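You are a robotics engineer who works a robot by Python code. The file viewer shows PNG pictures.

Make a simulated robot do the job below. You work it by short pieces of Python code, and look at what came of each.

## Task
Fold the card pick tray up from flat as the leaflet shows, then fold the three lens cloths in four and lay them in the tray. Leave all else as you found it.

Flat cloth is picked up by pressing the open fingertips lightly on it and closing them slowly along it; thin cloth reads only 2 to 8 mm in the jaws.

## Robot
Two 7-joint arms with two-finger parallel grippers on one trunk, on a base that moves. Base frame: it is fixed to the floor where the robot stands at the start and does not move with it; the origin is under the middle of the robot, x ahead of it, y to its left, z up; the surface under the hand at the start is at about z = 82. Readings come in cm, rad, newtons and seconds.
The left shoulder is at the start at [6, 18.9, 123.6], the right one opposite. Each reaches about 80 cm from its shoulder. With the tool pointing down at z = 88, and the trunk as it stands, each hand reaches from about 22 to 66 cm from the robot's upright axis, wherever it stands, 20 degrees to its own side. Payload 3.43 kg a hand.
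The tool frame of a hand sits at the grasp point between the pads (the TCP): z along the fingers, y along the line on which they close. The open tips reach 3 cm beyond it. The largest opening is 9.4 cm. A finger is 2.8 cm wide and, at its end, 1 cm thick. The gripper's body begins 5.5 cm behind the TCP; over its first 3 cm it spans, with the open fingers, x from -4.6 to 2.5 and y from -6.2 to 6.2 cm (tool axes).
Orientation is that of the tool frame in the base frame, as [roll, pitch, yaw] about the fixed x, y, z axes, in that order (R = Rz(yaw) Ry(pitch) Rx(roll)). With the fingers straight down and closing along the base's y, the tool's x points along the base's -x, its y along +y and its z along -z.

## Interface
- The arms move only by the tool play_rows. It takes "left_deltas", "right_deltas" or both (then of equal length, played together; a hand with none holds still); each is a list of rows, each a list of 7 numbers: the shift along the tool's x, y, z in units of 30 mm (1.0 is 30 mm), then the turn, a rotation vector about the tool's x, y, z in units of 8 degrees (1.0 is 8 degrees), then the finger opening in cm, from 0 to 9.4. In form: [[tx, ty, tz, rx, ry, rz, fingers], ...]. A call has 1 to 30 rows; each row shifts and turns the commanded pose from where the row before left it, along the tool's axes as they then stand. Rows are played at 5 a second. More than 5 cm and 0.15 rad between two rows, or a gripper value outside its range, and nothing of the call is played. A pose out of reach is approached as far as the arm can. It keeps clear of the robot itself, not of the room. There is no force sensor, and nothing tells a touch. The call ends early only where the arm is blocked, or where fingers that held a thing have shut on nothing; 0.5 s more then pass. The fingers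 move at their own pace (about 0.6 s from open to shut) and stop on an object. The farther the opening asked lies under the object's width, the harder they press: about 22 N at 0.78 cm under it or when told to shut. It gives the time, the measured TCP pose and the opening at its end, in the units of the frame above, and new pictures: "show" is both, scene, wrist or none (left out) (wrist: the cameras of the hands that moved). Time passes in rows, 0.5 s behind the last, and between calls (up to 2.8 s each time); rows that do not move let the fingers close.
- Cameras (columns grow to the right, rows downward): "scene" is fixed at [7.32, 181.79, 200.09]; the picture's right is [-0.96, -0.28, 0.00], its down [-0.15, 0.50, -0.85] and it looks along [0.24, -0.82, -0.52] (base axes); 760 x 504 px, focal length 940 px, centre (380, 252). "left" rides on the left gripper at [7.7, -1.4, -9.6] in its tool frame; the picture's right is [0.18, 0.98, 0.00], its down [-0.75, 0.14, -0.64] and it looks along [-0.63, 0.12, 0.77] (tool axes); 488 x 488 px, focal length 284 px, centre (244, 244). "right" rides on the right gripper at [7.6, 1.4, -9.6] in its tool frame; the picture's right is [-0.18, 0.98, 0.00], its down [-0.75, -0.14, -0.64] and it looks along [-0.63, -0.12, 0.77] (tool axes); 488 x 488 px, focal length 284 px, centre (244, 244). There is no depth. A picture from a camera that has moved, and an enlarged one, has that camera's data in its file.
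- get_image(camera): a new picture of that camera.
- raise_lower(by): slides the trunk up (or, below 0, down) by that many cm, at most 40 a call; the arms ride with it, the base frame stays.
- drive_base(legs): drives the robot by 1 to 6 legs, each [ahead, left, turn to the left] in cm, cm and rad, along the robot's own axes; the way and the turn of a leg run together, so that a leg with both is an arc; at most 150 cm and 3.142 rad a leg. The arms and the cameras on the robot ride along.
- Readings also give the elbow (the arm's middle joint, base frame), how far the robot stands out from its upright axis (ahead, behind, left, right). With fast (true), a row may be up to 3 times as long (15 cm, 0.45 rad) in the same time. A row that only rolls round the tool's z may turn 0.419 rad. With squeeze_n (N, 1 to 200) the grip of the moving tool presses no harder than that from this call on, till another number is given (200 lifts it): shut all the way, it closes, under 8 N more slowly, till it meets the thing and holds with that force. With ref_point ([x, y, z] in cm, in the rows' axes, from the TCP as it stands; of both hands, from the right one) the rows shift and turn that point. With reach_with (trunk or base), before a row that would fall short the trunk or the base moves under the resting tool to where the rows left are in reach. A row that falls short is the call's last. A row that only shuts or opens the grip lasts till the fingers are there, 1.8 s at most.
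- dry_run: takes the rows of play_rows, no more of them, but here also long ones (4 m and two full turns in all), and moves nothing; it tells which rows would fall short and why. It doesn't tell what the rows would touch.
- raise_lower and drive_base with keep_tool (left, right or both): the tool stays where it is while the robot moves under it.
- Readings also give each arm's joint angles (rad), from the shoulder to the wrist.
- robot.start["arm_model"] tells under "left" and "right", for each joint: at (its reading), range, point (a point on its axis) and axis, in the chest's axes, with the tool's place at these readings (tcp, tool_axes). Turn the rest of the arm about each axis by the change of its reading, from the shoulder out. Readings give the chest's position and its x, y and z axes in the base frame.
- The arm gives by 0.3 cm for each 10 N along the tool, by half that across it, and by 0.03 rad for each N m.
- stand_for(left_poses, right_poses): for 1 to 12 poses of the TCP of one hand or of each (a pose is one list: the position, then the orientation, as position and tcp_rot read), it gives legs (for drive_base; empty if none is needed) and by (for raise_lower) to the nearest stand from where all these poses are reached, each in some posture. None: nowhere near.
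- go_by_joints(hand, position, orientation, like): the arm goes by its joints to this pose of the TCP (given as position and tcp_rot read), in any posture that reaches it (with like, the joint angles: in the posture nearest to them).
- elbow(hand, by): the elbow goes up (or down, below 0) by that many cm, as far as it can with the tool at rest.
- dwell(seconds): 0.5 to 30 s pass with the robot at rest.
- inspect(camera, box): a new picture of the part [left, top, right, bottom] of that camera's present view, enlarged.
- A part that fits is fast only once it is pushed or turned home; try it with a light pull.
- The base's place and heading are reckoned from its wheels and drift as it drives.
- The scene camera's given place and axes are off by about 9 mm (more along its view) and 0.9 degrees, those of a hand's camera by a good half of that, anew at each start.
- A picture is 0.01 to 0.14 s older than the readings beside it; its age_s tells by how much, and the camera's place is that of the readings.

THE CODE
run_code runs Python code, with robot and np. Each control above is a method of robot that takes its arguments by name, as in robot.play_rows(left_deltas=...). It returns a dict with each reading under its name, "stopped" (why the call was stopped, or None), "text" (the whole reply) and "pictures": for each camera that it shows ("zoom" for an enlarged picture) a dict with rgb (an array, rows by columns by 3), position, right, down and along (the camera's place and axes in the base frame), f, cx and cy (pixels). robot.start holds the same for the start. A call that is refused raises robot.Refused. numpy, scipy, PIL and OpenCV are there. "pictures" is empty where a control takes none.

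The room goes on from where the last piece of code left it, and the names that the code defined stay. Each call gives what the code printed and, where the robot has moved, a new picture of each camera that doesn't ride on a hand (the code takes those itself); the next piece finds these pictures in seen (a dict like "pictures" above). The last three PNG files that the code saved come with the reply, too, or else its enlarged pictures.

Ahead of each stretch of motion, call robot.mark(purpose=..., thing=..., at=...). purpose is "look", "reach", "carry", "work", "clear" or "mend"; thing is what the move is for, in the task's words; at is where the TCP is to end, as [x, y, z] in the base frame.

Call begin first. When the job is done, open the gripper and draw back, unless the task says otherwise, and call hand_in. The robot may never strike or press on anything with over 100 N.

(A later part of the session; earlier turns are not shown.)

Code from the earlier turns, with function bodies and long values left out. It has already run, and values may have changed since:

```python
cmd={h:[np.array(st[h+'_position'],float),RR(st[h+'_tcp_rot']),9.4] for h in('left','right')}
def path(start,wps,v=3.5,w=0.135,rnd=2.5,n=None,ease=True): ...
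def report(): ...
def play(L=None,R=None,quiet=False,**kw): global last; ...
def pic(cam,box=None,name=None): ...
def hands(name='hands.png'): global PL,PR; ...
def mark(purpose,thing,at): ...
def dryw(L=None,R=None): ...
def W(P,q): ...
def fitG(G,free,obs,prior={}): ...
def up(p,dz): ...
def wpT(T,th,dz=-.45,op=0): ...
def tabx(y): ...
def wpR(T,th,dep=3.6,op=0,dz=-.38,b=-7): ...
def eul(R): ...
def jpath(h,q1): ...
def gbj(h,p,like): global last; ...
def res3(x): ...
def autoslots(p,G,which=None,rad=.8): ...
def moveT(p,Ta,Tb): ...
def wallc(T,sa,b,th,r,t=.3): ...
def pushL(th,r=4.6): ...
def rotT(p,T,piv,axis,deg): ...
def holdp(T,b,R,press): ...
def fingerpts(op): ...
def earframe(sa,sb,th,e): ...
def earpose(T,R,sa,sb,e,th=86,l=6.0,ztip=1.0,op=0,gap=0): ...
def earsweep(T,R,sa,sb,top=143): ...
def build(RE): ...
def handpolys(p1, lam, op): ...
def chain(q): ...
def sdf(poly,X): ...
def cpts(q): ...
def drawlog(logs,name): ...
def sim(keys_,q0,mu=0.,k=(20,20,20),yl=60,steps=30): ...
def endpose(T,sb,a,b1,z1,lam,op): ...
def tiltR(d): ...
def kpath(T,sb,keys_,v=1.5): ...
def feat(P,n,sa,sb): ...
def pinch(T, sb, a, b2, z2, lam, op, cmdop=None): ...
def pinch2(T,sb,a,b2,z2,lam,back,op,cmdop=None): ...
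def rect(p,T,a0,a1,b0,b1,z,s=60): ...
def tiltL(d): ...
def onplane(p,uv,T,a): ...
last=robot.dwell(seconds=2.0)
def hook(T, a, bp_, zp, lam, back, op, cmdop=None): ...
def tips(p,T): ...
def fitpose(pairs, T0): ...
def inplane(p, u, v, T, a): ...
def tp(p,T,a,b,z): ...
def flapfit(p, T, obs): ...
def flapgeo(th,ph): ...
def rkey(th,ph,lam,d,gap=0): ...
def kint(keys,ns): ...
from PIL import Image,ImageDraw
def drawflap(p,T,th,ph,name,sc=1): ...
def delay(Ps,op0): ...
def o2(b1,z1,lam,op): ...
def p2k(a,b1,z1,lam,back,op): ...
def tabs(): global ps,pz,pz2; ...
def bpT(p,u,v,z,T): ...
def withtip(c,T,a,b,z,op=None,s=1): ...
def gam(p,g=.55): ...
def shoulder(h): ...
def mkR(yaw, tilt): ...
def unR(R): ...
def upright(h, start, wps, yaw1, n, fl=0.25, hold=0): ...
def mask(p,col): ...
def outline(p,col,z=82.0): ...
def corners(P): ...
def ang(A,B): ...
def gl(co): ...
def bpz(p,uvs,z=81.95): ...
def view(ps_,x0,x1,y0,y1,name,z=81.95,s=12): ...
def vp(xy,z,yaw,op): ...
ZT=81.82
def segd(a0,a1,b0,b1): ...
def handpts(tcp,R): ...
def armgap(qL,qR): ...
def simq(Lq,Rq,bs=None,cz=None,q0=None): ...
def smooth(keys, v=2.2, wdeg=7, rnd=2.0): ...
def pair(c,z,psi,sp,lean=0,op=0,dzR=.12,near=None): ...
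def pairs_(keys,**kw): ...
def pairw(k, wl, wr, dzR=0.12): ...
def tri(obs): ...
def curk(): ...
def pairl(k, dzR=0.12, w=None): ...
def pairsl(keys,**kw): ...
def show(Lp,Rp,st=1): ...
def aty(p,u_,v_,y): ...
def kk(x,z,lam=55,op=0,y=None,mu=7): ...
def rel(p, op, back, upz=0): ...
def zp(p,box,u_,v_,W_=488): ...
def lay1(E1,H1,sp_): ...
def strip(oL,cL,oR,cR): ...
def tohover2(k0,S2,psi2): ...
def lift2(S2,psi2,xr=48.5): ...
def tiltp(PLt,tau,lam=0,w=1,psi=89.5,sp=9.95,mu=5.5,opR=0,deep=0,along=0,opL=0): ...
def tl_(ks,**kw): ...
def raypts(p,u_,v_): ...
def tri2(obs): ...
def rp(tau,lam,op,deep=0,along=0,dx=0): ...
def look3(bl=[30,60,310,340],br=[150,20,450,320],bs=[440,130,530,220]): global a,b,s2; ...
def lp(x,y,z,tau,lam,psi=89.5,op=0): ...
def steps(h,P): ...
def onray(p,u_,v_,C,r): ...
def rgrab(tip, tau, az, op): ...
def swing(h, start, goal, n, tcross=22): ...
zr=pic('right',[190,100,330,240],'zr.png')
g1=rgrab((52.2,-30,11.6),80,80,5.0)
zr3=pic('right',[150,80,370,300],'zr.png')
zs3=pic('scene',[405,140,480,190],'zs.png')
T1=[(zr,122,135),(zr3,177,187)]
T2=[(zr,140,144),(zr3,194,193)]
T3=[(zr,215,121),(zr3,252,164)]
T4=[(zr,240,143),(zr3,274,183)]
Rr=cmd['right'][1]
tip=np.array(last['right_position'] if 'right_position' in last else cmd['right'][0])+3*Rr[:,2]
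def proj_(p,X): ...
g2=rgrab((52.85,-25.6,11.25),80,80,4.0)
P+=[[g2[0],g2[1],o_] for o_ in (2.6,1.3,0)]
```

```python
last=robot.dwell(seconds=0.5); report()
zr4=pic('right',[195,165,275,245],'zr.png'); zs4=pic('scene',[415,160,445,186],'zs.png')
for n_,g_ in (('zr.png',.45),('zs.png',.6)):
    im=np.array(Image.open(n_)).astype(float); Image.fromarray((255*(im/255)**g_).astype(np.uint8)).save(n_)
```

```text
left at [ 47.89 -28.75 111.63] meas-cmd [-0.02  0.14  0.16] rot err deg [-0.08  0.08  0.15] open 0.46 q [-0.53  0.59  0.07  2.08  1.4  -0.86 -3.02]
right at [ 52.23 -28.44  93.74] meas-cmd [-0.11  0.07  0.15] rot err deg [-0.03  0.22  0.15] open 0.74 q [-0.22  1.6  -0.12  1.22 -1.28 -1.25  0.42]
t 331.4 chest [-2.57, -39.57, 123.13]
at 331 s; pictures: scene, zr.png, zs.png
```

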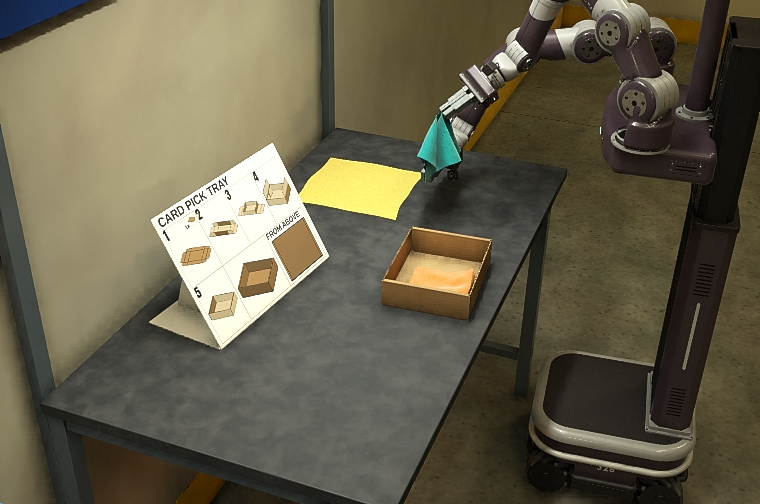

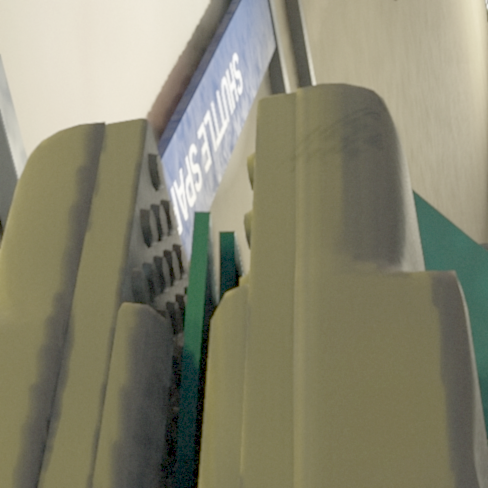

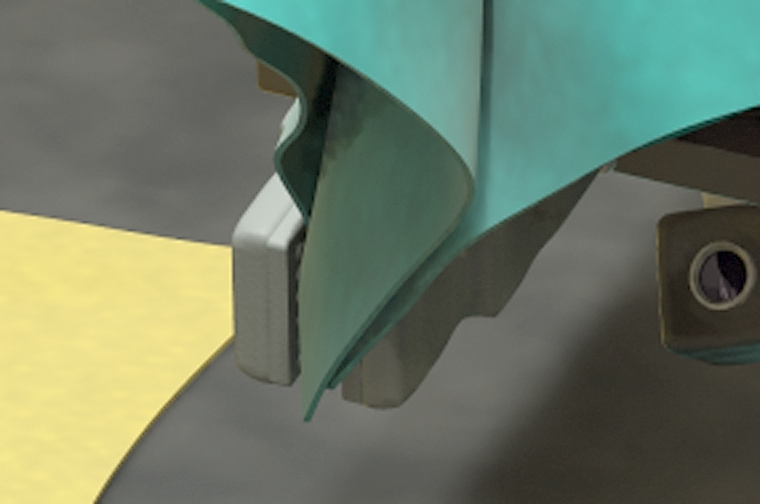

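```python
g3=rgrab((51.6,-33,11.9),74,80,0)
P=path(cmd['right'],[g3],v=2.0); print(dryw(None,P))
mark('mend','teal lens cloth',g3[0]); play(None,P)
zr4=pic('right',[130,90,390,350],'zr.png'); zs4=pic('scene',[405,130,490,190],'zs.png'); hands('h.png')
for n_,g_ in (('zr.png',.5),('zs.png',.6)):
    im=np.array(Image.open(n_)).astype(float); Image.fromarray((255*(im/255)**g_).astype(np.uint8)).save(n_)
```

```text
every row is in reach
left at [ 47.9  -28.8  111.61] meas-cmd [-0.01  0.09  0.14] rot err deg [-0.07  0.12  0.14] open 0.46 q [-0.53  0.59  0.07  2.08  1.4  -0.86 -3.02]
right at [ 50.96 -35.82  94.71] meas-cmd [-0.14  0.02  0.16] rot err deg [-0.18  0.12  0.1 ] open 0.74 q [-0.07  1.44 -0.06  1.42 -1.43 -1.22  0.35]
t 332.8 chest [-2.57, -39.62, 123.13]
at 333 s; pictures: scene, h.png, zr.png, zs.png
```

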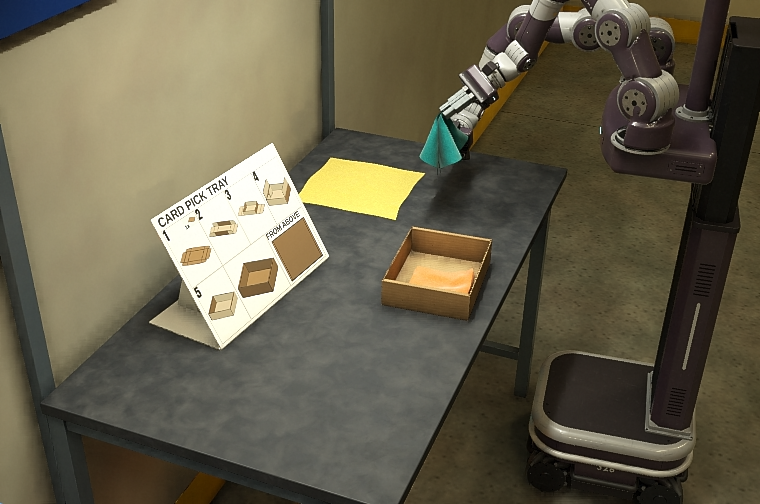

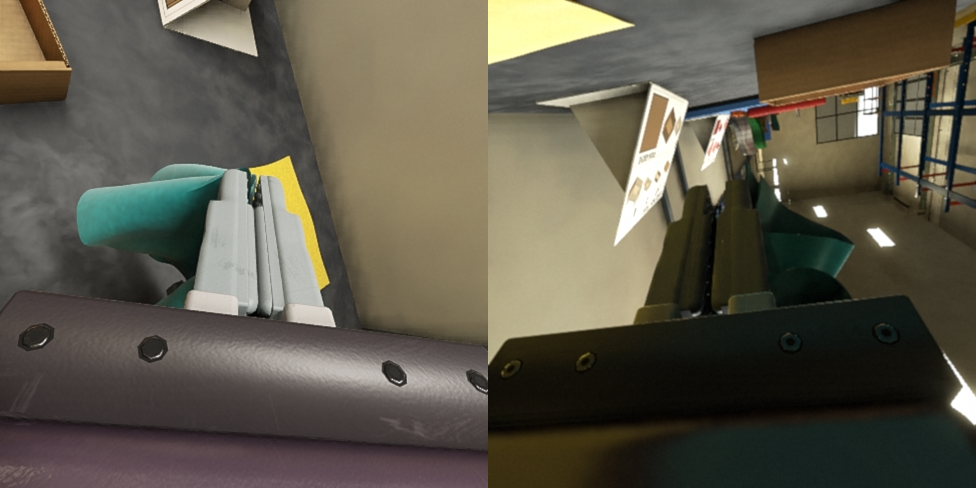

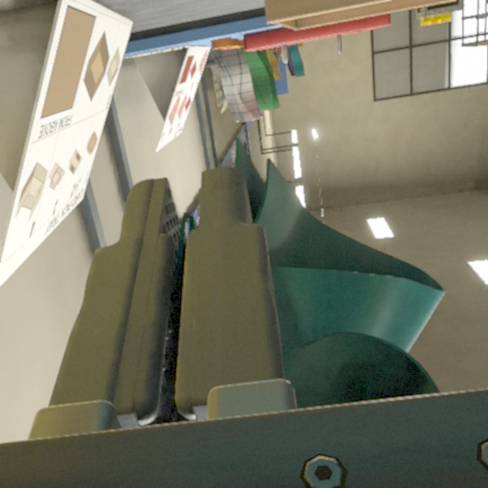

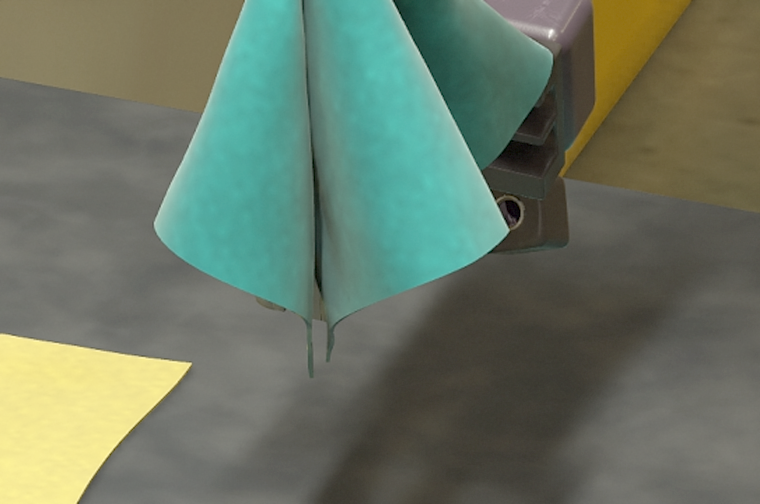

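```python
print(tri2([(zr4,238,138),(zs4,311+30,376)]),tri2([(zr4,268,160),(zs4,329+30,360)]))
C=cmd['left'][0]+2.5*cmd['left'][1][:,2]
print(onray(zr4,238,138,C,19.0),onray(zr4,268,160,C,19.0))
print('Mo2',tri2([(zr4,444,292),(zs4,510+30,230)]))
print(np.round(cmd['right'][0]+3*cmd['right'][1][:,2]-[0,0,ZT],2))
```

```text
(array([ 50.47, -30.13,  10.26]), 0.16) (array([ 49.79, -29.44,  11.21]), 0.13)
[[50.0, -32.9, 10.0], [53.0, -18.4, 12.1]] [[49.1, -34.2, 10.4], [52.0, -15.5, 14.0]]
Mo2 (array([ 45.88, -37.63,  12.35]), 0.06)
[ 51.6 -33.   11.9]
at 333 s; pictures: none, as the robot has not moved
```

```python
Lk2=[lp(50+0*t,-27.5+3*t,28,48-10*t,44) for t in np.linspace(0,1,9)[1:]]
ks=[]
for t in np.linspace(0,1,9)[1:]:
    a_=np.radians(19+(62-19)*t); r_=17.0-.3*t
    ks.append(rgrab((51.6-.6*t,-27.5+3*t-r_*np.sin(a_),28-r_*np.cos(a_)),74-34*t,80-10*t,0))
print(steps('left',Lk2),steps('right',ks)); show(Lk2,ks,2); print(dryw(Lk2,ks)); print(np.round(ks[-1][0],1))
```

```text
(0.022, np.float64(0.42)) (0.077, np.float64(1.53))
min gaps 10.5 10.1 12.8 ikerr 0.01
L [[1.36, -0.84], [1.34, -0.79], [1.33, -0.74], [1.31, -0.69]]
R [[-1.46, -1.15], [-1.53, -1.0], [-1.63, -0.85], [-1.8, -0.71]]
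every row is in reach
[ 50.3 -41.1 104.3]
at 336 s; pictures: scene
```

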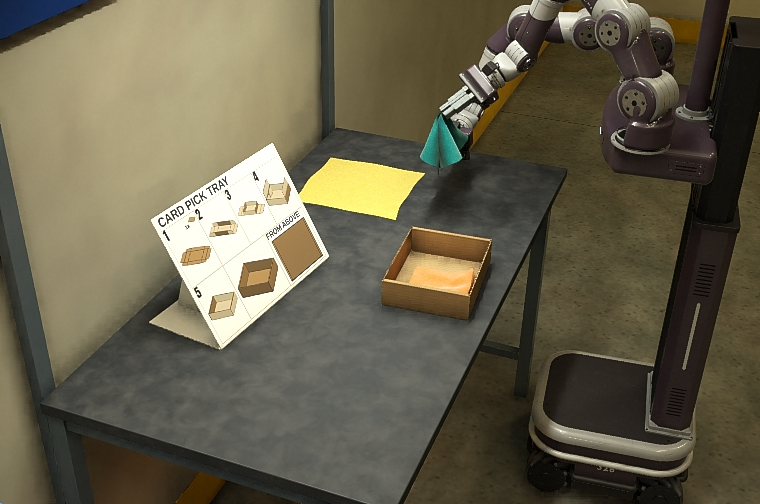

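```python
Lk2=[lp(50,-27.5+3*t,28,48,44) for t in np.linspace(0,1,9)[1:]]
show(Lk2,ks,2); print(dryw(Lk2,ks))
mark('mend','teal lens cloth',ks[-1][0]); play(Lk2,ks)
zs4=pic('scene',[395,100,515,190],'zs.png'); hands('h.png')
for n_,g_ in (('h.png',.7),('zs.png',.7)):
    im=np.array(Image.open(n_)).astype(float); Image.fromarray((255*(im/255)**g_).astype(np.uint8)).save(n_)
```

```text
min gaps 10.4 8.9 10.9 ikerr 0.11
L [[1.36, -0.86], [1.34, -0.86], [1.33, -0.85], [1.31, -0.84]]
R [[-1.46, -1.15], [-1.53, -1.0], [-1.63, -0.85], [-1.8, -0.71]]
every row is in reach
left at [ 47.8  -25.77 111.63] meas-cmd [-0.11  0.12  0.16] rot err deg [-0.3   0.19  0.06] open 0.48 q [-0.45  0.56  0.1   2.13  1.29 -0.84 -2.97]
right at [ 50.22 -40.96 104.47] meas-cmd [-0.12  0.1   0.19] rot err deg [ 0.   -0.31 -0.37] open 0.74 q [-0.12  0.89 -0.12  1.84 -1.78 -0.62  0.85]
t 339.1 chest [-2.64, -39.56, 123.13]
at 339 s; pictures: scene, h.png, zs.png
```

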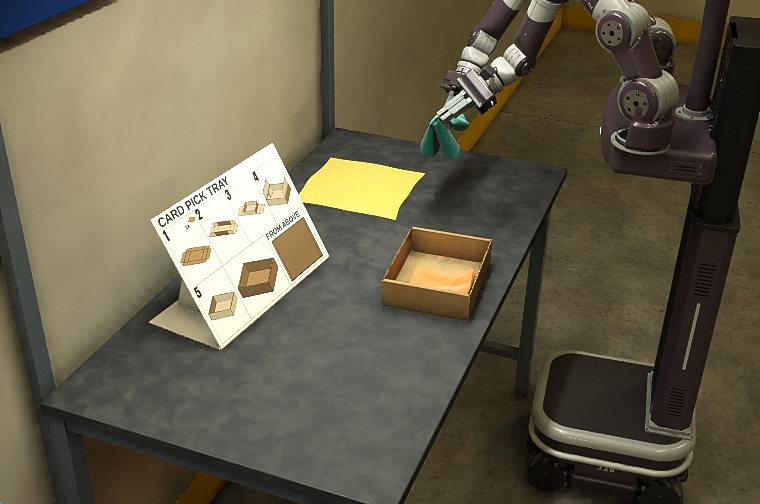

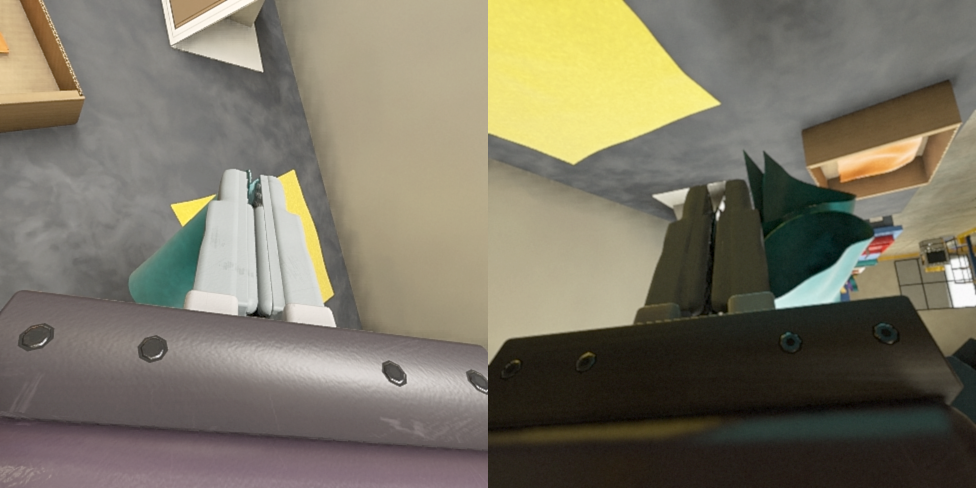

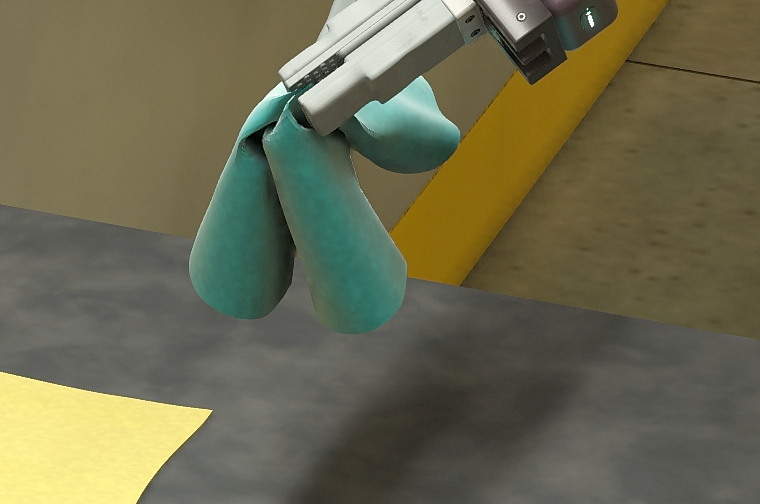

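```python
zr5=pic('right',[190,120,400,330],'zr.png')
im=np.array(Image.open('zr.png')).astype(float); Image.fromarray((255*(im/255)**.5).astype(np.uint8)).save('zr.png')
C=cmd['left'][0]+2.5*cmd['left'][1][:,2]; Rr=cmd['right'][1]; tipR=cmd['right'][0]+3*Rr[:,2]
print(np.round(C-[0,0,ZT],1),np.round(tipR-[0,0,ZT],1))
for uv in ((257,150),(277,151)):
    for r_ in (18.4,19.0):
        X=np.array(onray(PR,*uv,C,r_)[0])+[0,0,ZT]; print(r_,np.round(X-[0,0,ZT],1),'tool',np.round(Rr.T@(X-tipR),1))
R2=g2[1]; t2=g2[0]+3*R2[:,2]; C0=lp(50,-27.5,28,48,44); C0=C0[0]+2.5*C0[1][:,2]
for X in ([51.67,-21.92,11.02],[50.92,-22.67,11.55],[52.91,-26.72,10.27],[52.6,-26.36,10.59]): X=np.array(X)+[0,0,ZT]; print('before',np.round(R2.T@(X-t2),1),round(np.linalg.norm(X-C0),1))
```

```text
[ 49.7 -24.7  28.3] [ 51.  -39.2  20.2]
18.4 [ 49.  -40.1  18.2] tool [2.4 1.6 0.5]
19.0 [ 48.6 -41.2  18.8] tool [ 2.9  1.6 -0.7]
18.4 [ 48.  -40.4  18.8] tool [ 2.5  2.4 -0.3]
19.0 [ 47.7 -41.3  19.3] tool [ 2.9  2.4 -1.3]
before [-0.4  1.8  3.4] 18.3
before [-0.7  2.4  2.5] 17.5
before [ 1.2 -0.3 -0.9] 18.3
before [ 0.8  0.1 -0.7] 18.0
at 340 s; pictures: zr.png
```

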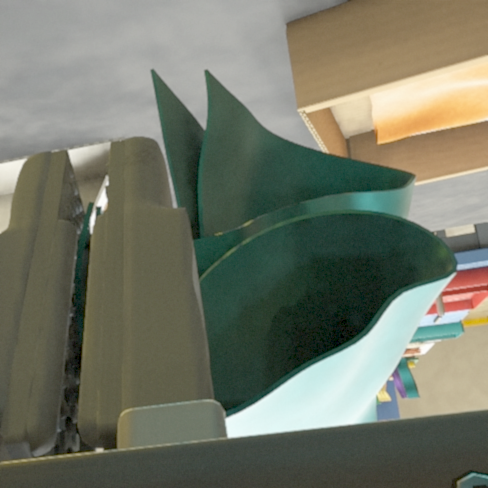

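```python
def hk(tip,yaw,tau,az,op):
    R=mkR(yaw,tau*np.array([np.cos(np.radians(az)),np.sin(np.radians(az))])); return [np.array([tip[0],tip[1],ZT+tip[2]])-3*R[:,2],R,op]
def kof(h):
    y,t=unR(cmd[h][1]); tp=cmd[h][0]+3*cmd[h][1][:,2]
    return np.array([tp[0],tp[1],tp[2]-ZT,y,np.linalg.norm(t),np.degrees(np.arctan2(t[1],t[0])),cmd[h][2]])
def hks(keys,ts,n,ease=True):
    from scipy.interpolate import PchipInterpolator
    f=PchipInterpolator(ts,np.array(keys,float),axis=0); s=np.arange(1,n+1)/n
    if ease: s=.75*s+.25*(3*s**2-2*s**3)
    return [hk(k[:3],*k[3:]) for k in f(s)]
kl,kr=kof('left'),kof('right'); print(np.round(kl,1),np.round(kr,1))
n=22
Lp=hks([kl,(52,-20,29,kl[3],60,20,5),(52,-22,24,-85,68,-35,8),(49,-30,14,-80,80,-80,8)],[0,.28,.62,1],n)
Rp=hks([kr,(51,-45,28,70,42,68,0),(50,-47,39,70,45,65,0),(50,-47,39,70,45,65,0)],[0,.3,.75,1],n)
Lp=[[cmd['left'][0],cmd['left'][1],2.5]]+[[p[0],p[1],max(p[2],2.5)] for p in Lp]; Rp=[list(cmd['right'])]+Rp
print(steps('left',Lp),steps('right',Rp)); show(Lp,Rp,3); print(dryw(Lp,Rp))
o=simq(Lp,Rp); print([np.round(x[0],2).tolist() for x in o[::4]]); print(np.round(o[-1][1],2))
```

```text
[  50.   -24.5   28.  -112.6   56.6   33.6    0. ] [ 51.  -39.2  20.2  70.   40.   70.    0. ]
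(0.252, np.float64(1.64)) (0.01, np.float64(1.67))
min gaps 12.7 8.9 10.9 ikerr 0.0
L [[1.3, -0.84], [1.17, -0.79], [0.83, -0.73], [0.15, -0.8], [-0.76, -1.0], [-1.29, -1.14], [-1.59, -1.29], [-1.74, -1.43]]
R [[-1.84, -0.64], [-1.98, -0.71], [-2.07, -0.78], [-2.13, -0.85], [-2.18, -0.92], [-2.2, -0.97], [-2.21, -0.97], [-2.21, -0.97]]
every row is in reach
[[-0.45, 0.51, 0.21, 2.05, 1.3, -0.84, -2.98], [-0.31, 0.25, 0.6, 1.87, 1.08, -0.76, -2.89], [-0.13, 0.13, 0.76, 1.9, 0.46, -0.75, -2.31], [0.27, 0.39, 0.67, 1.88, -0.76, -1.0, -0.98], [0.4, 0.72, 0.62, 1.51, -1.41, -1.19, -0.23], [0.35, 1.02, 0.62, 1.12, -1.7, -1.39, 0.26]]
[ 0.09  0.08  0.7   1.32 -2.21 -0.97  1.31]
at 340 s; pictures: scene
```

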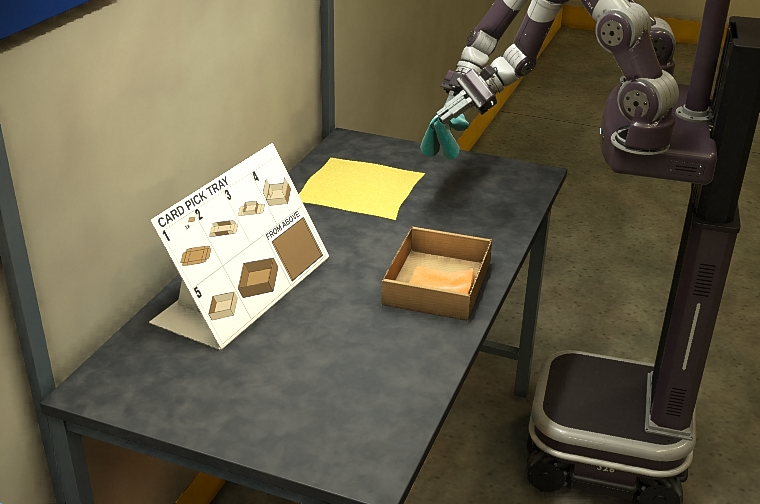

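```python
n=14
Lp=hks([kl,(51,-21,29,-105,58,12,5),(51,-21,27,-95,62,-15,8)],[0,.5,1],n)
Rp=hks([kr,(51,-44.5,27,70,42,68,0),(50,-47,39,70,45,65,0)],[0,.42,1],n)
Lp=[[cmd['left'][0],cmd['left'][1],2.5]]+[[p[0],p[1],max(p[2],2.5)] for p in Lp]; Rp=[list(cmd['right'])]+Rp
print(steps('left',Lp),steps('right',Rp)); show(Lp,Rp,3); d_=dryw(Lp,Rp); print(d_)
if 'every row' in d_:
    mark('mend','teal lens cloth',Rp[-1][0]); play(Lp,Rp); last=robot.dwell(seconds=0.8)
    zs4=pic('scene',[370,50,550,190],'zs.png'); hands('h.png')
    for n_,g_ in (('h.png',.7),('zs.png',.7)):
        im=np.array(Image.open(n_)).astype(float); Image.fromarray((255*(im/255)**g_).astype(np.uint8)).save(n_)
```

```text
(0.087, np.float64(0.8)) (0.009, np.float64(1.63))
min gaps 12.7 8.9 10.9 ikerr 0.0
L [[1.3, -0.84], [1.07, -0.74], [0.67, -0.67], [0.17, -0.69], [-0.29, -0.8]]
R [[-1.84, -0.64], [-1.97, -0.71], [-2.06, -0.78], [-2.13, -0.86], [-2.18, -0.93]]
every row is in reach
left at [ 48.36 -20.14 110.38] meas-cmd [-0.08  0.17  0.15] rot err deg [ 0.02  0.12 -0.17] open 8.1 q [ 0.18  0.45  0.33  2.21 -0.5  -0.94 -1.31]
right at [ 48.96 -48.81 123.13] meas-cmd [-0.14  0.11  0.19] rot err deg [-0.21  0.21  0.08] open 0.74 q [ 0.09  0.52 -0.23  1.92 -2.15 -0.91  1.19]
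t 344.0 chest [-2.62, -39.56, 123.11]
at 345 s; pictures: scene, h.png, zs.png
```

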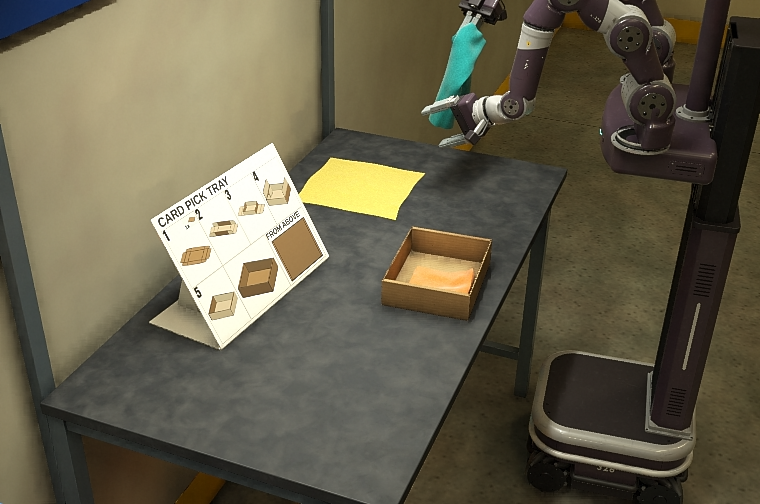

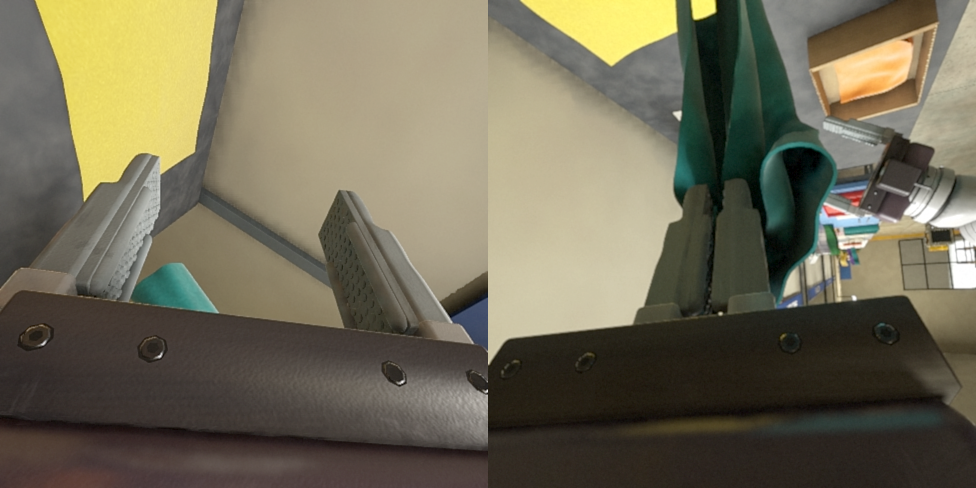

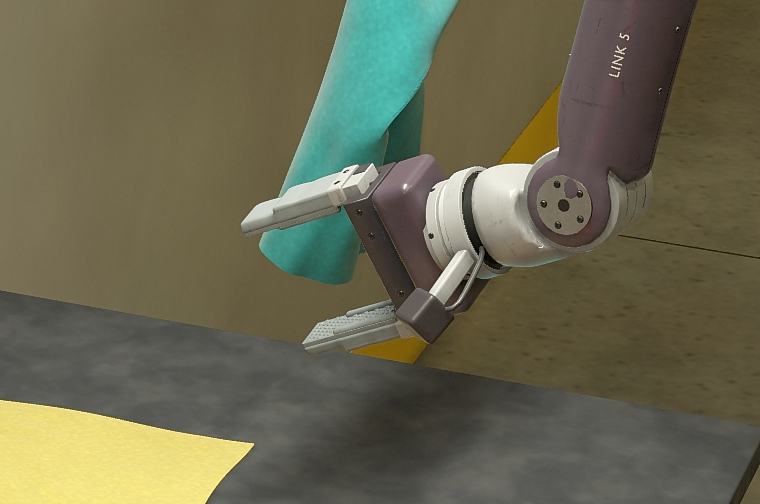

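```python
zs4=pic('scene',[370,0,560,140],'zs.png'); zr5=pic('right',[130,0,370,240],'zr.png')
for n_,g_ in (('zr.png',.5),('zs.png',.7)):
    im=np.array(Image.open(n_)).astype(float); Image.fromarray((255*(im/255)**g_).astype(np.uint8)).save(n_)
print(np.round(PR['position']-np.array([0,0,ZT]),1))
G=cmd['right'][0]+2*cmd['right'][1][:,2]
print('Mb',onray(zs4,300,490,G,30), onray(PL,172,264,G,30))
```

```text
[ 42.7 -59.4  42.5]
Mb [[49.2, -21.7, 24.7], [55.5, -52.3, 10.6]] [[46.0, -20.8, 26.9], [62.7, -55.6, 13.9]]
at 348 s; pictures: zr.png, zs.png
```

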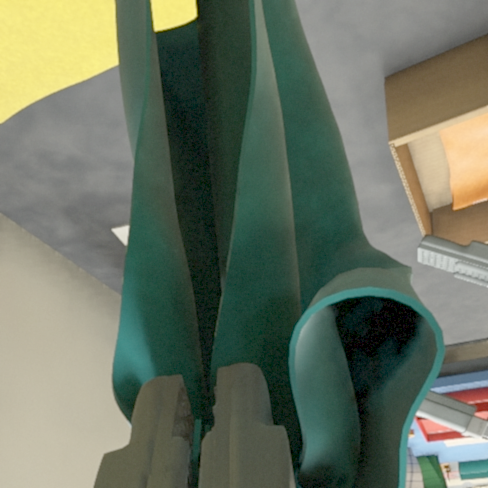

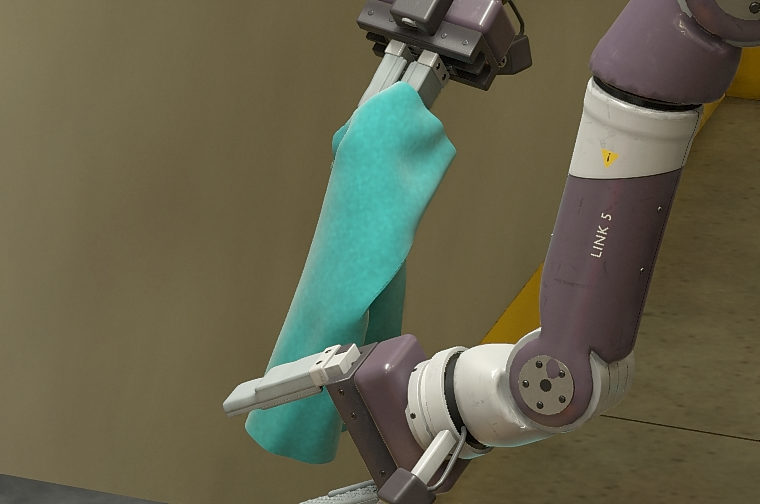

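```python
kl,kr=kof('left'),kof('right'); print(np.round(kl,1),np.round(kr,1))
n=26
Lp=hks([kl,(51,-23,21,-86,70,-48,8),(50,-28,16,-85,75,-85,8)],[0,.5,1],n)
Rp=hks([kr,(50,-48,40,165,50,72,0),(50,-49,40.5,260,55,80,0)],[0,.5,1],n,ease=False)
print(steps('left',Lp),steps('right',Rp)); show(Lp,Rp,3); d_=dryw(Lp,Rp); print(d_)
o=simq(Lp,Rp); print(np.round(o[-1][0],2),np.round(o[-1][1],2))
print(np.round(Rp[12][1],2))
```

```text
[ 51. -21.  27. -95.  62. -15.   8.] [ 50. -47.  39.  70.  45.  65.   0.]
(0.064, np.float64(0.55)) (0.125, np.float64(0.13))
min gaps 27.4 29.8 32.2 ikerr 0.0
L [[-0.55, -0.95], [-0.74, -0.99], [-0.94, -1.05], [-1.14, -1.1], [-1.34, -1.15], [-1.52, -1.21], [-1.68, -1.29], [-1.8, -1.37], [-1.89, -1.46]]
R [[-2.14, -0.93], [-2.17, -1.01], [-2.18, -1.06], [-2.17, -1.11], [-2.16, -1.15], [-2.16, -1.19], [-2.15, -1.23], [-2.15, -1.28], [-2.14, -1.32]]
every row is in reach
[ 0.33  1.11  0.63  0.8  -1.92 -1.49  0.59] [ 0.21  0.24  0.72  1.07 -2.14 -1.34 -1.98]
[[ 0.96 -0.15  0.24]
 [-0.28 -0.63  0.73]
 [ 0.04 -0.76 -0.64]]
at 350 s; pictures: scene
```

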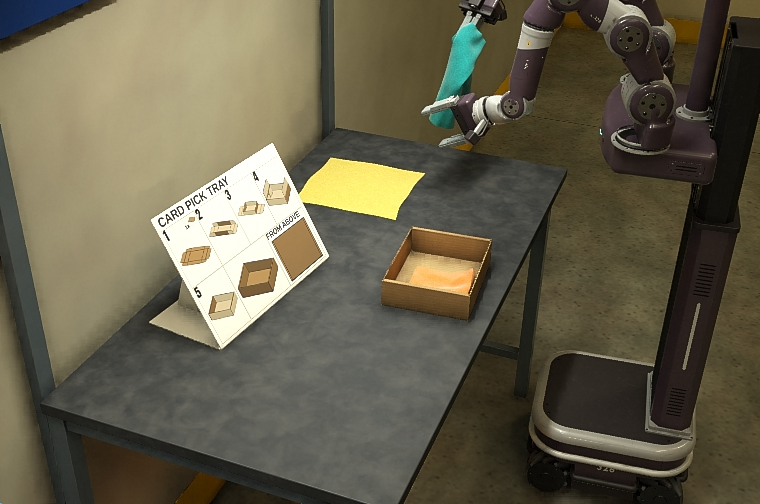

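```python
Lp=hks([kl,(50,-23,21,-86,70,-48,8),(47,-28,16,-85,75,-85,8)],[0,.5,1],n)
Rp=hks([kr,(48.5,-48,40,165,50,72,0),(47.5,-49,40.5,260,55,80,0)],[0,.5,1],n,ease=False)
d_=dryw(Lp,Rp); print(d_)
if 'every row' in d_:
    mark('mend','teal lens cloth',Lp[-1][0]); play(Lp,Rp); last=robot.dwell(seconds=0.8)
    zs4=pic('scene',[370,0,600,170],'zs.png'); hands('h.png')
    for n_,g_ in (('h.png',.7),('zs.png',.7)):
        im=np.array(Image.open(n_)).astype(float); Image.fromarray((255*(im/255)**g_).astype(np.uint8)).save(n_)
```

```text
every row is in reach
left at [ 46.63 -24.92  98.73] meas-cmd [-0.12  0.19  0.13] rot err deg [-0.12  0.04  0.08] open 8.1 q [ 0.35  1.26  0.08  1.43 -1.91 -1.42  0.36]
right at [ 47.   -51.33 124.27] meas-cmd [-0.07  0.09  0.23] rot err deg [-0.21  0.09 -0.06] open 0.74 q [ 0.23  0.56 -0.14  1.8  -2.11 -1.25 -2.15]
t 355.3 chest [-2.56, -39.56, 123.11]
at 356 s; pictures: scene, h.png, zs.png
```

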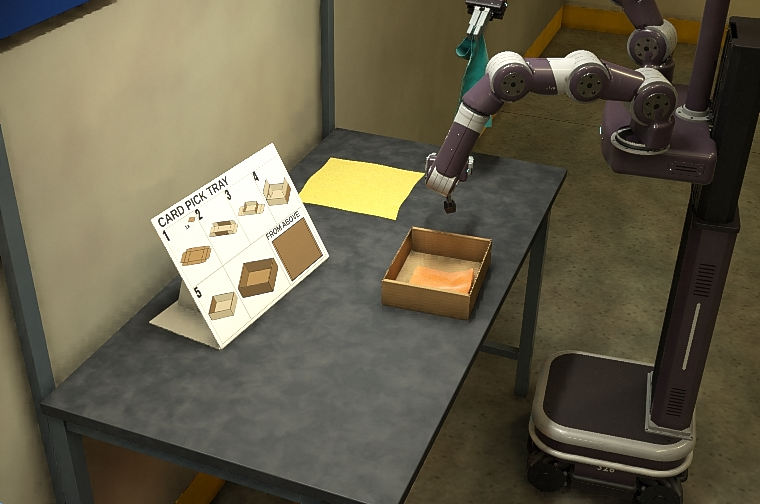

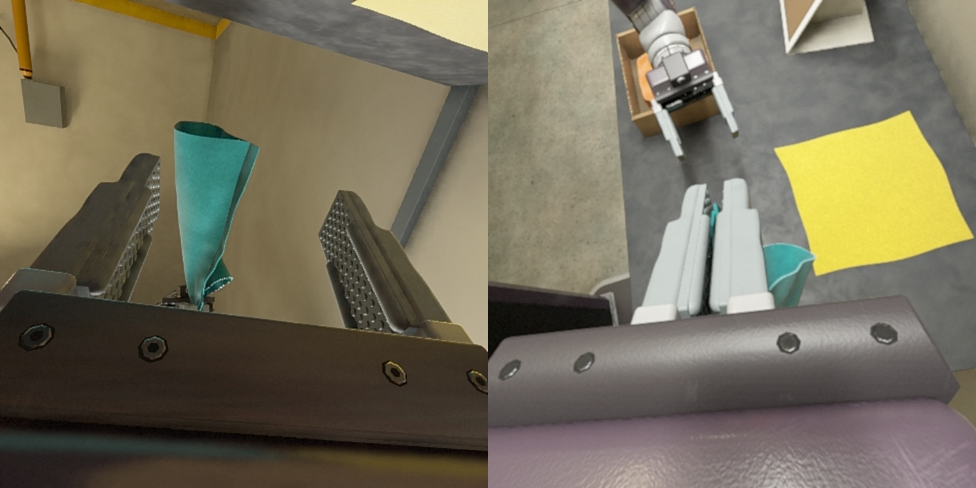

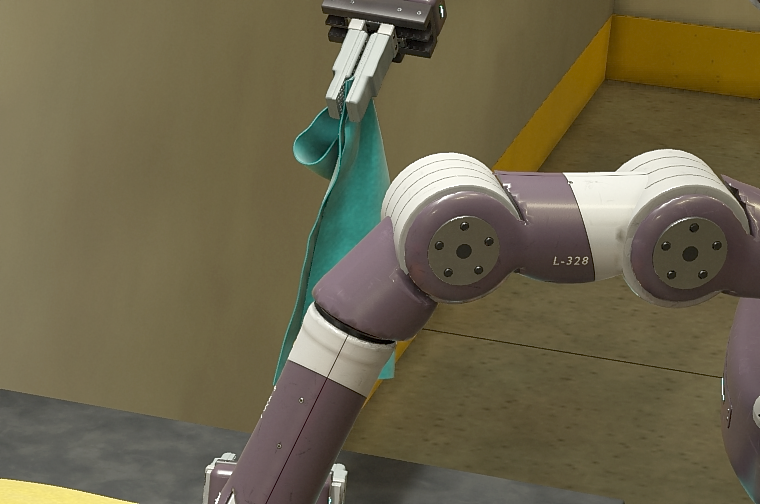

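```python
zl=pic('left',[150,100,290,240],'zl.png'); zs4=pic('scene',[430,85,520,145],'zs.png'); zr5=pic('right',[250,220,350,320],'zr.png')
for n_,g_ in (('zl.png',.7),('zs.png',.7)):
    im=np.array(Image.open(n_)).astype(float); Image.fromarray((255*(im/255)**g_).astype(np.uint8)).save(n_)
G=cmd['right'][0]+2*cmd['right'][1][:,2]; print(np.round(G-[0,0,ZT],1))
print(onray(PL,259,148,G,26.3),onray(PL,250,143,G,26.3),onray(PL,175,125,G,29.5))
```

```text
[ 47.4 -49.8  41.1]
[[50.5, -45.1, 15.4], [53.1, -57.6, 16.6]] [[49.7, -46.0, 15.2], [51.5, -56.9, 16.1]] [[42.4, -38.6, 14.2], [40.5, -64.0, 16.2]]
at 360 s; pictures: zr.png, zl.png, zs.png
```

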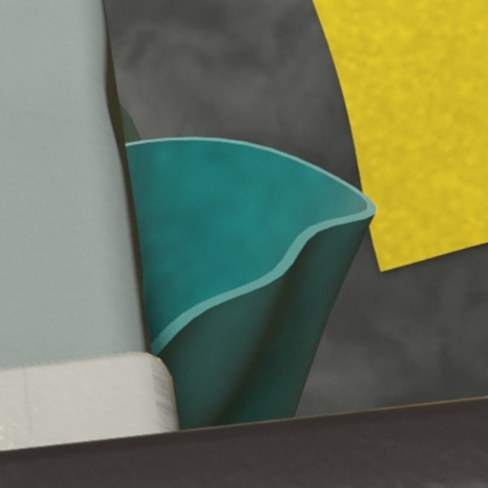

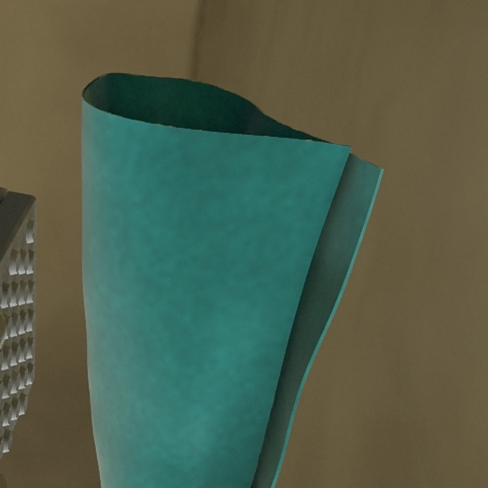

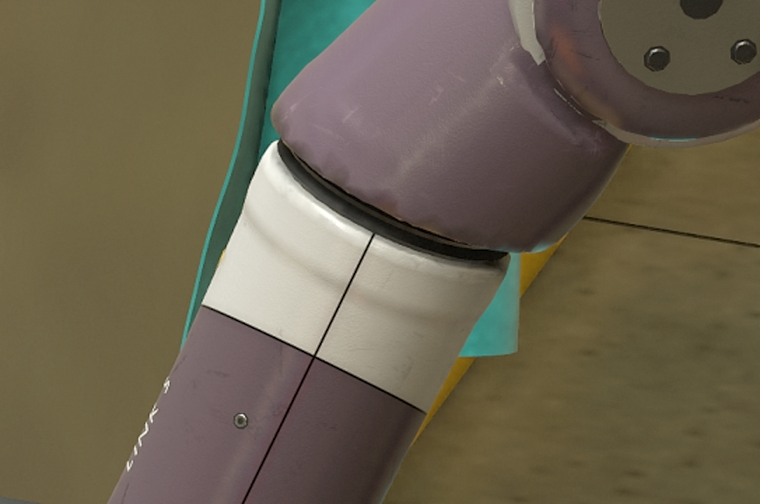

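```python
print('Mb',tri2([(zl,82,95),(zs4,518+20,352)]))
for uv in ((383,170),(370,215),(355,262),(340,300),(315,355)): print(uv,tri2([(zl,*uv),(zs4,183+20,345)]))
for uv in ((383,170),(370,215),(355,262),(340,300),(315,355),(298,410),(280,470)): print(uv,tri2([(zl,*uv),(zs4,228+20,185)]))
```

```text
Mb (array([ 41.41, -51.65,  15.56]), 0.13)
(383, 170) (array([ 51.59, -48.47,  15.79]), 0.24)
(370, 215) (array([ 51.02, -45.93,  16.93]), 0.32)
(355, 262) (array([ 50.46, -43.55,  17.99]), 0.41)
(340, 300) (array([ 50.01, -41.8 ,  18.77]), 0.52)
(315, 355) (array([ 49.38, -39.49,  19.79]), 0.7)
(383, 170) (array([ 53.15, -59.15,  16.86]), 0.43)
(370, 215) (array([ 52.38, -55.7 ,  18.33]), 0.31)
(355, 262) (array([ 51.65, -52.5 ,  19.69]), 0.18)
(340, 300) (array([ 51.06, -50.15,  20.69]), 0.03)
(315, 355) (array([ 50.23, -47.08,  21.99]), 0.21)
(298, 410) (array([ 49.64, -44.43,  23.11]), 0.3)
(280, 470) (array([ 49.08, -41.87,  24.18]), 0.38)
at 360 s; pictures: none, as the robot has not moved
```

```python
kl,kr=kof('left'),kof('right'); kr[3]%=360; print(np.round(kl,1),np.round(kr,1))
n=13
Lp=hks([kl,(41.5,-37,16.8,-95,85,-95,6)],[0,1],n)
Rp=hks([kr,(40,-49,40.5,322,55,122,0)],[0,1],n)
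print(steps('left',Lp),steps('right',Rp)); show(Lp,Rp,3); d_=dryw(Lp,Rp); print(d_)
o=simq(Lp,Rp); print(np.round(o[-1][0],2),np.round(o[-1][1],2))
if 'every row' in d_:
    mark('mend','teal lens cloth',Lp[-1][0]); play(Lp,Rp); last=robot.dwell(seconds=0.8)
    zs4=pic('scene',[420,0,640,170],'zs.png'); hands('h.png')
    for n_,g_ in (('h.png',.7),('zs.png',.7)):
        im=np.array(Image.open(n_)).astype(float); Image.fromarray((255*(im/255)**g_).astype(np.uint8)).save(n_)
```

```text
[ 47. -28.  16. -85.  75. -85.   8.] [ 47.5 -49.   40.5 260.   55.   80.    0. ]
(0.021, np.float64(0.88)) (0.084, np.float64(0.5))
min gaps 27.4 34.0 33.2 ikerr 0.0
L [[-1.91, -1.44], [-1.9, -1.48], [-1.88, -1.52], [-1.86, -1.55], [-1.85, -1.57]]
R [[-2.13, -1.3], [-2.22, -1.47], [-2.3, -1.62], [-2.37, -1.75], [-2.43, -1.85]]
every row is in reach
[ 0.17  1.04  0.71  1.05 -1.85 -1.57  0.33] [ 0.14  0.37  0.69  0.91 -2.43 -1.85 -2.67]
left at [ 41.67 -33.84  99.02] meas-cmd [-0.09  0.18  0.14] rot err deg [0.09 0.09 0.17] open 6.1 q [ 0.17  1.27  0.15  1.49 -1.85 -1.54  0.21]
right at [ 41.23 -50.96 124.27] meas-cmd [-0.07  0.12  0.23] rot err deg [-0.28  0.24 -0.07] open 0.74 q [ 0.15  0.72 -0.16  1.53 -2.46 -1.74 -2.75]
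t 363.8 chest [-2.54, -39.57, 123.11]
at 365 s; pictures: scene, h.png, zs.png
```

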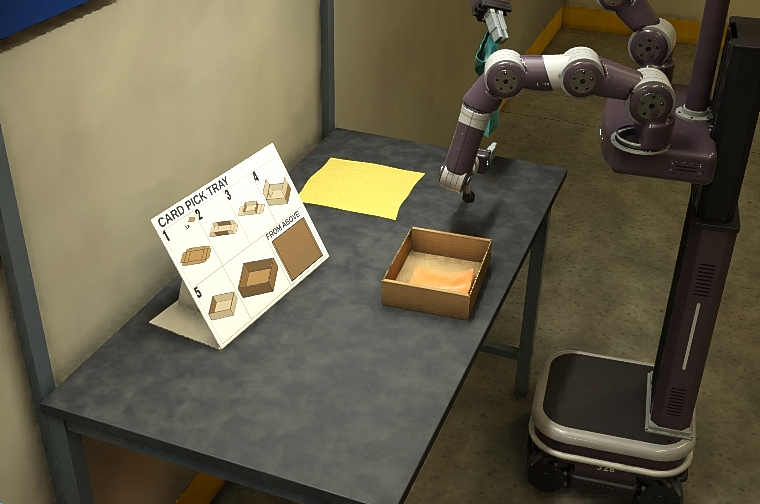

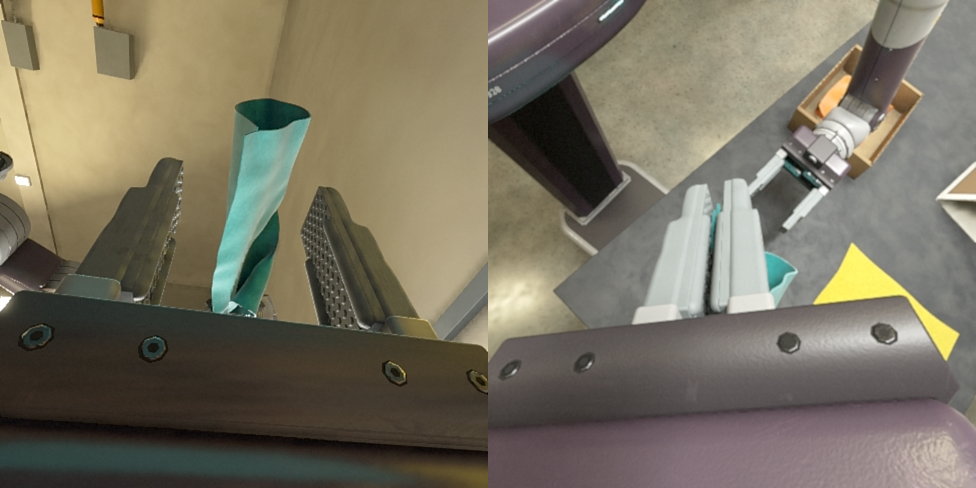

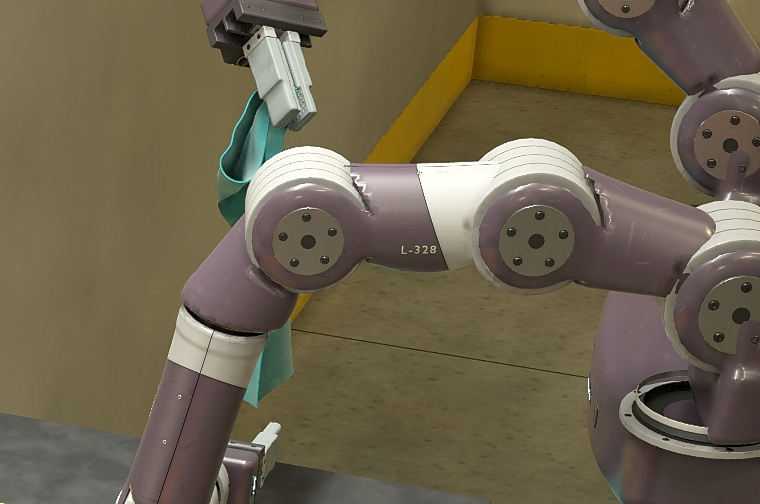

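```python
zl=pic('left',[215,85,325,195],'zl.png'); zs4=pic('scene',[465,110,525,150],'zs.png')
for n_,g_ in (('zl.png',.7),('zs.png',.7)):
    im=np.array(Image.open(n_)).astype(float); Image.fromarray((255*(im/255)**g_).astype(np.uint8)).save(n_)
Rl=cmd['left'][1]; tip=cmd['left'][0]+3*Rl[:,2]
for sx in (-1,1): print(proj_(zs4,tip-3.05*Rl[:,1]+sx*1.4*Rl[:,0]),proj_(zs4,tip+3.05*Rl[:,1]+sx*1.4*Rl[:,0]))
```

```text
[394. 398.] [103. 349.]
[380. 529.] [ 90. 478.]
at 366 s; pictures: zl.png, zs.png
```

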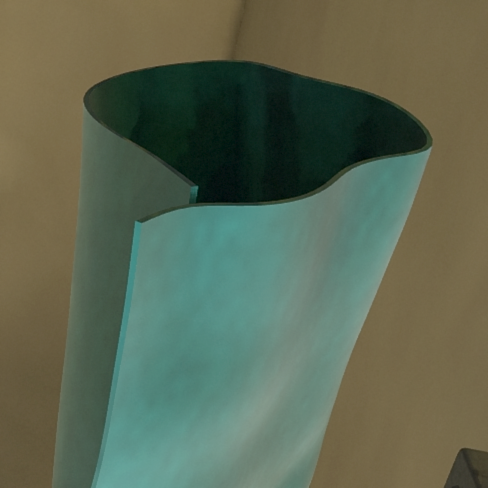

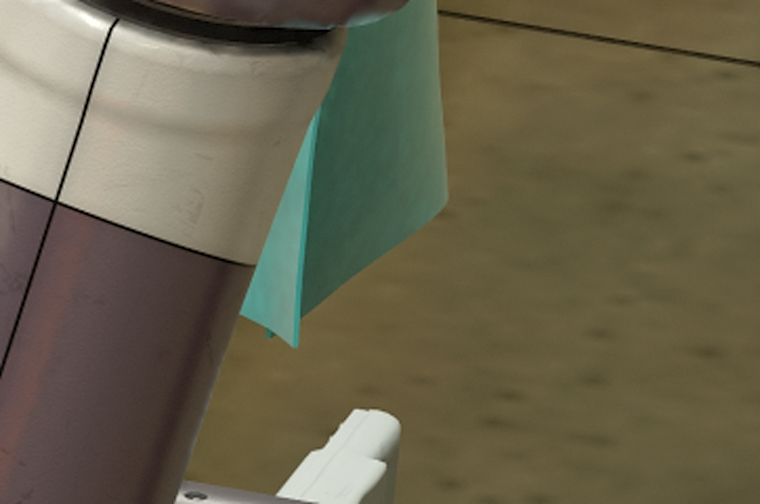

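```python
Ba=tri2([(zl,135,222),(zs4,296+38,347-10)]); Bb=tri2([(zl,196,187),(zs4,268+38,337-10)]); print(Ba,Bb)
G=cmd['right'][0]+2*cmd['right'][1][:,2]; print(np.round(G-[0,0,ZT],1),np.linalg.norm(Ba[0]+[0,0,ZT]-G),np.linalg.norm(Bb[0]+[0,0,ZT]-G))
def atz(p,u_,v_,z): o,d=raypts(p,u_,v_); return np.round(o+d*(ZT+z-o[2])/d[2]-[0,0,ZT],1)
for uv in ((135,222),(196,187),(85,100),(140,145),(240,62),(432,145),(330,185),(260,204)): print(uv,atz(zl,*uv,Ba[0][2]))
print(tri2([(zl,85,100),(zs4,448+38,200-10)]))
print(np.round(zl['position']-np.array([0,0,ZT]),1))
```

```text
(array([ 40.75, -44.42,  15.9 ]), 0.15) (array([ 41.56, -45.72,  15.46]), 0.14)
[ 40.4 -49.7  41.1] 25.72218897825807 25.94457684041605
(135, 222) [ 40.6 -44.6  15.9]
(196, 187) [ 41.5 -48.   15.9]
(85, 100) [ 38.8 -54.   15.9]
(140, 145) [ 40.3 -50.6  15.9]
(240, 62) [ 42.3 -66.   15.9]
(432, 145) [ 47.2 -58.8  15.9]
(330, 185) [ 44.1 -50.9  15.9]
(260, 204) [ 42.6 -47.8  15.9]
(array([ 39.05, -53.13,  15.81]), 0.15)
[ 41.  -24.3  11.1]
at 366 s; pictures: none, as the robot has not moved
```

```python
kl=kof('left')
P=hks([kl,(41.25,-47.7,17.5,-97,88,-97,4.6)],[0,1],7); P+=[[P[-1][0],P[-1][1],o_] for o_ in (3.2,2.0,1.3,0)]
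d_=dryw(P,None); print(d_)
if 'every row' in d_:
    mark('mend','teal lens cloth',P[-1][0]); play(P,None)
    zl=pic('left',[170,110,350,290],'zl.png'); zs4=pic('scene',[455,90,530,150],'zs.png')
    for n_,g_ in (('zl.png',.7),('zs.png',.7)):
        im=np.array(Image.open(n_)).astype(float); Image.fromarray((255*(im/255)**g_).astype(np.uint8)).save(n_)
```

```text
every row is in reach
left at [ 41.48 -44.57  99.62] meas-cmd [-0.14  0.15  0.2 ] rot err deg [-0.13 -0.03  0.17] open 0.51 q [-0.09  1.28  0.17  1.47 -1.61 -1.55  0.22]
right at [ 41.21 -51.02 124.28] meas-cmd [-0.09  0.06  0.24] rot err deg [-0.22  0.2  -0.16] open 0.74 q [ 0.15  0.72 -0.16  1.53 -2.46 -1.74 -2.75]
t 372.6 chest [-2.56, -39.6, 123.13]
at 373 s; pictures: scene, zl.png, zs.png
```

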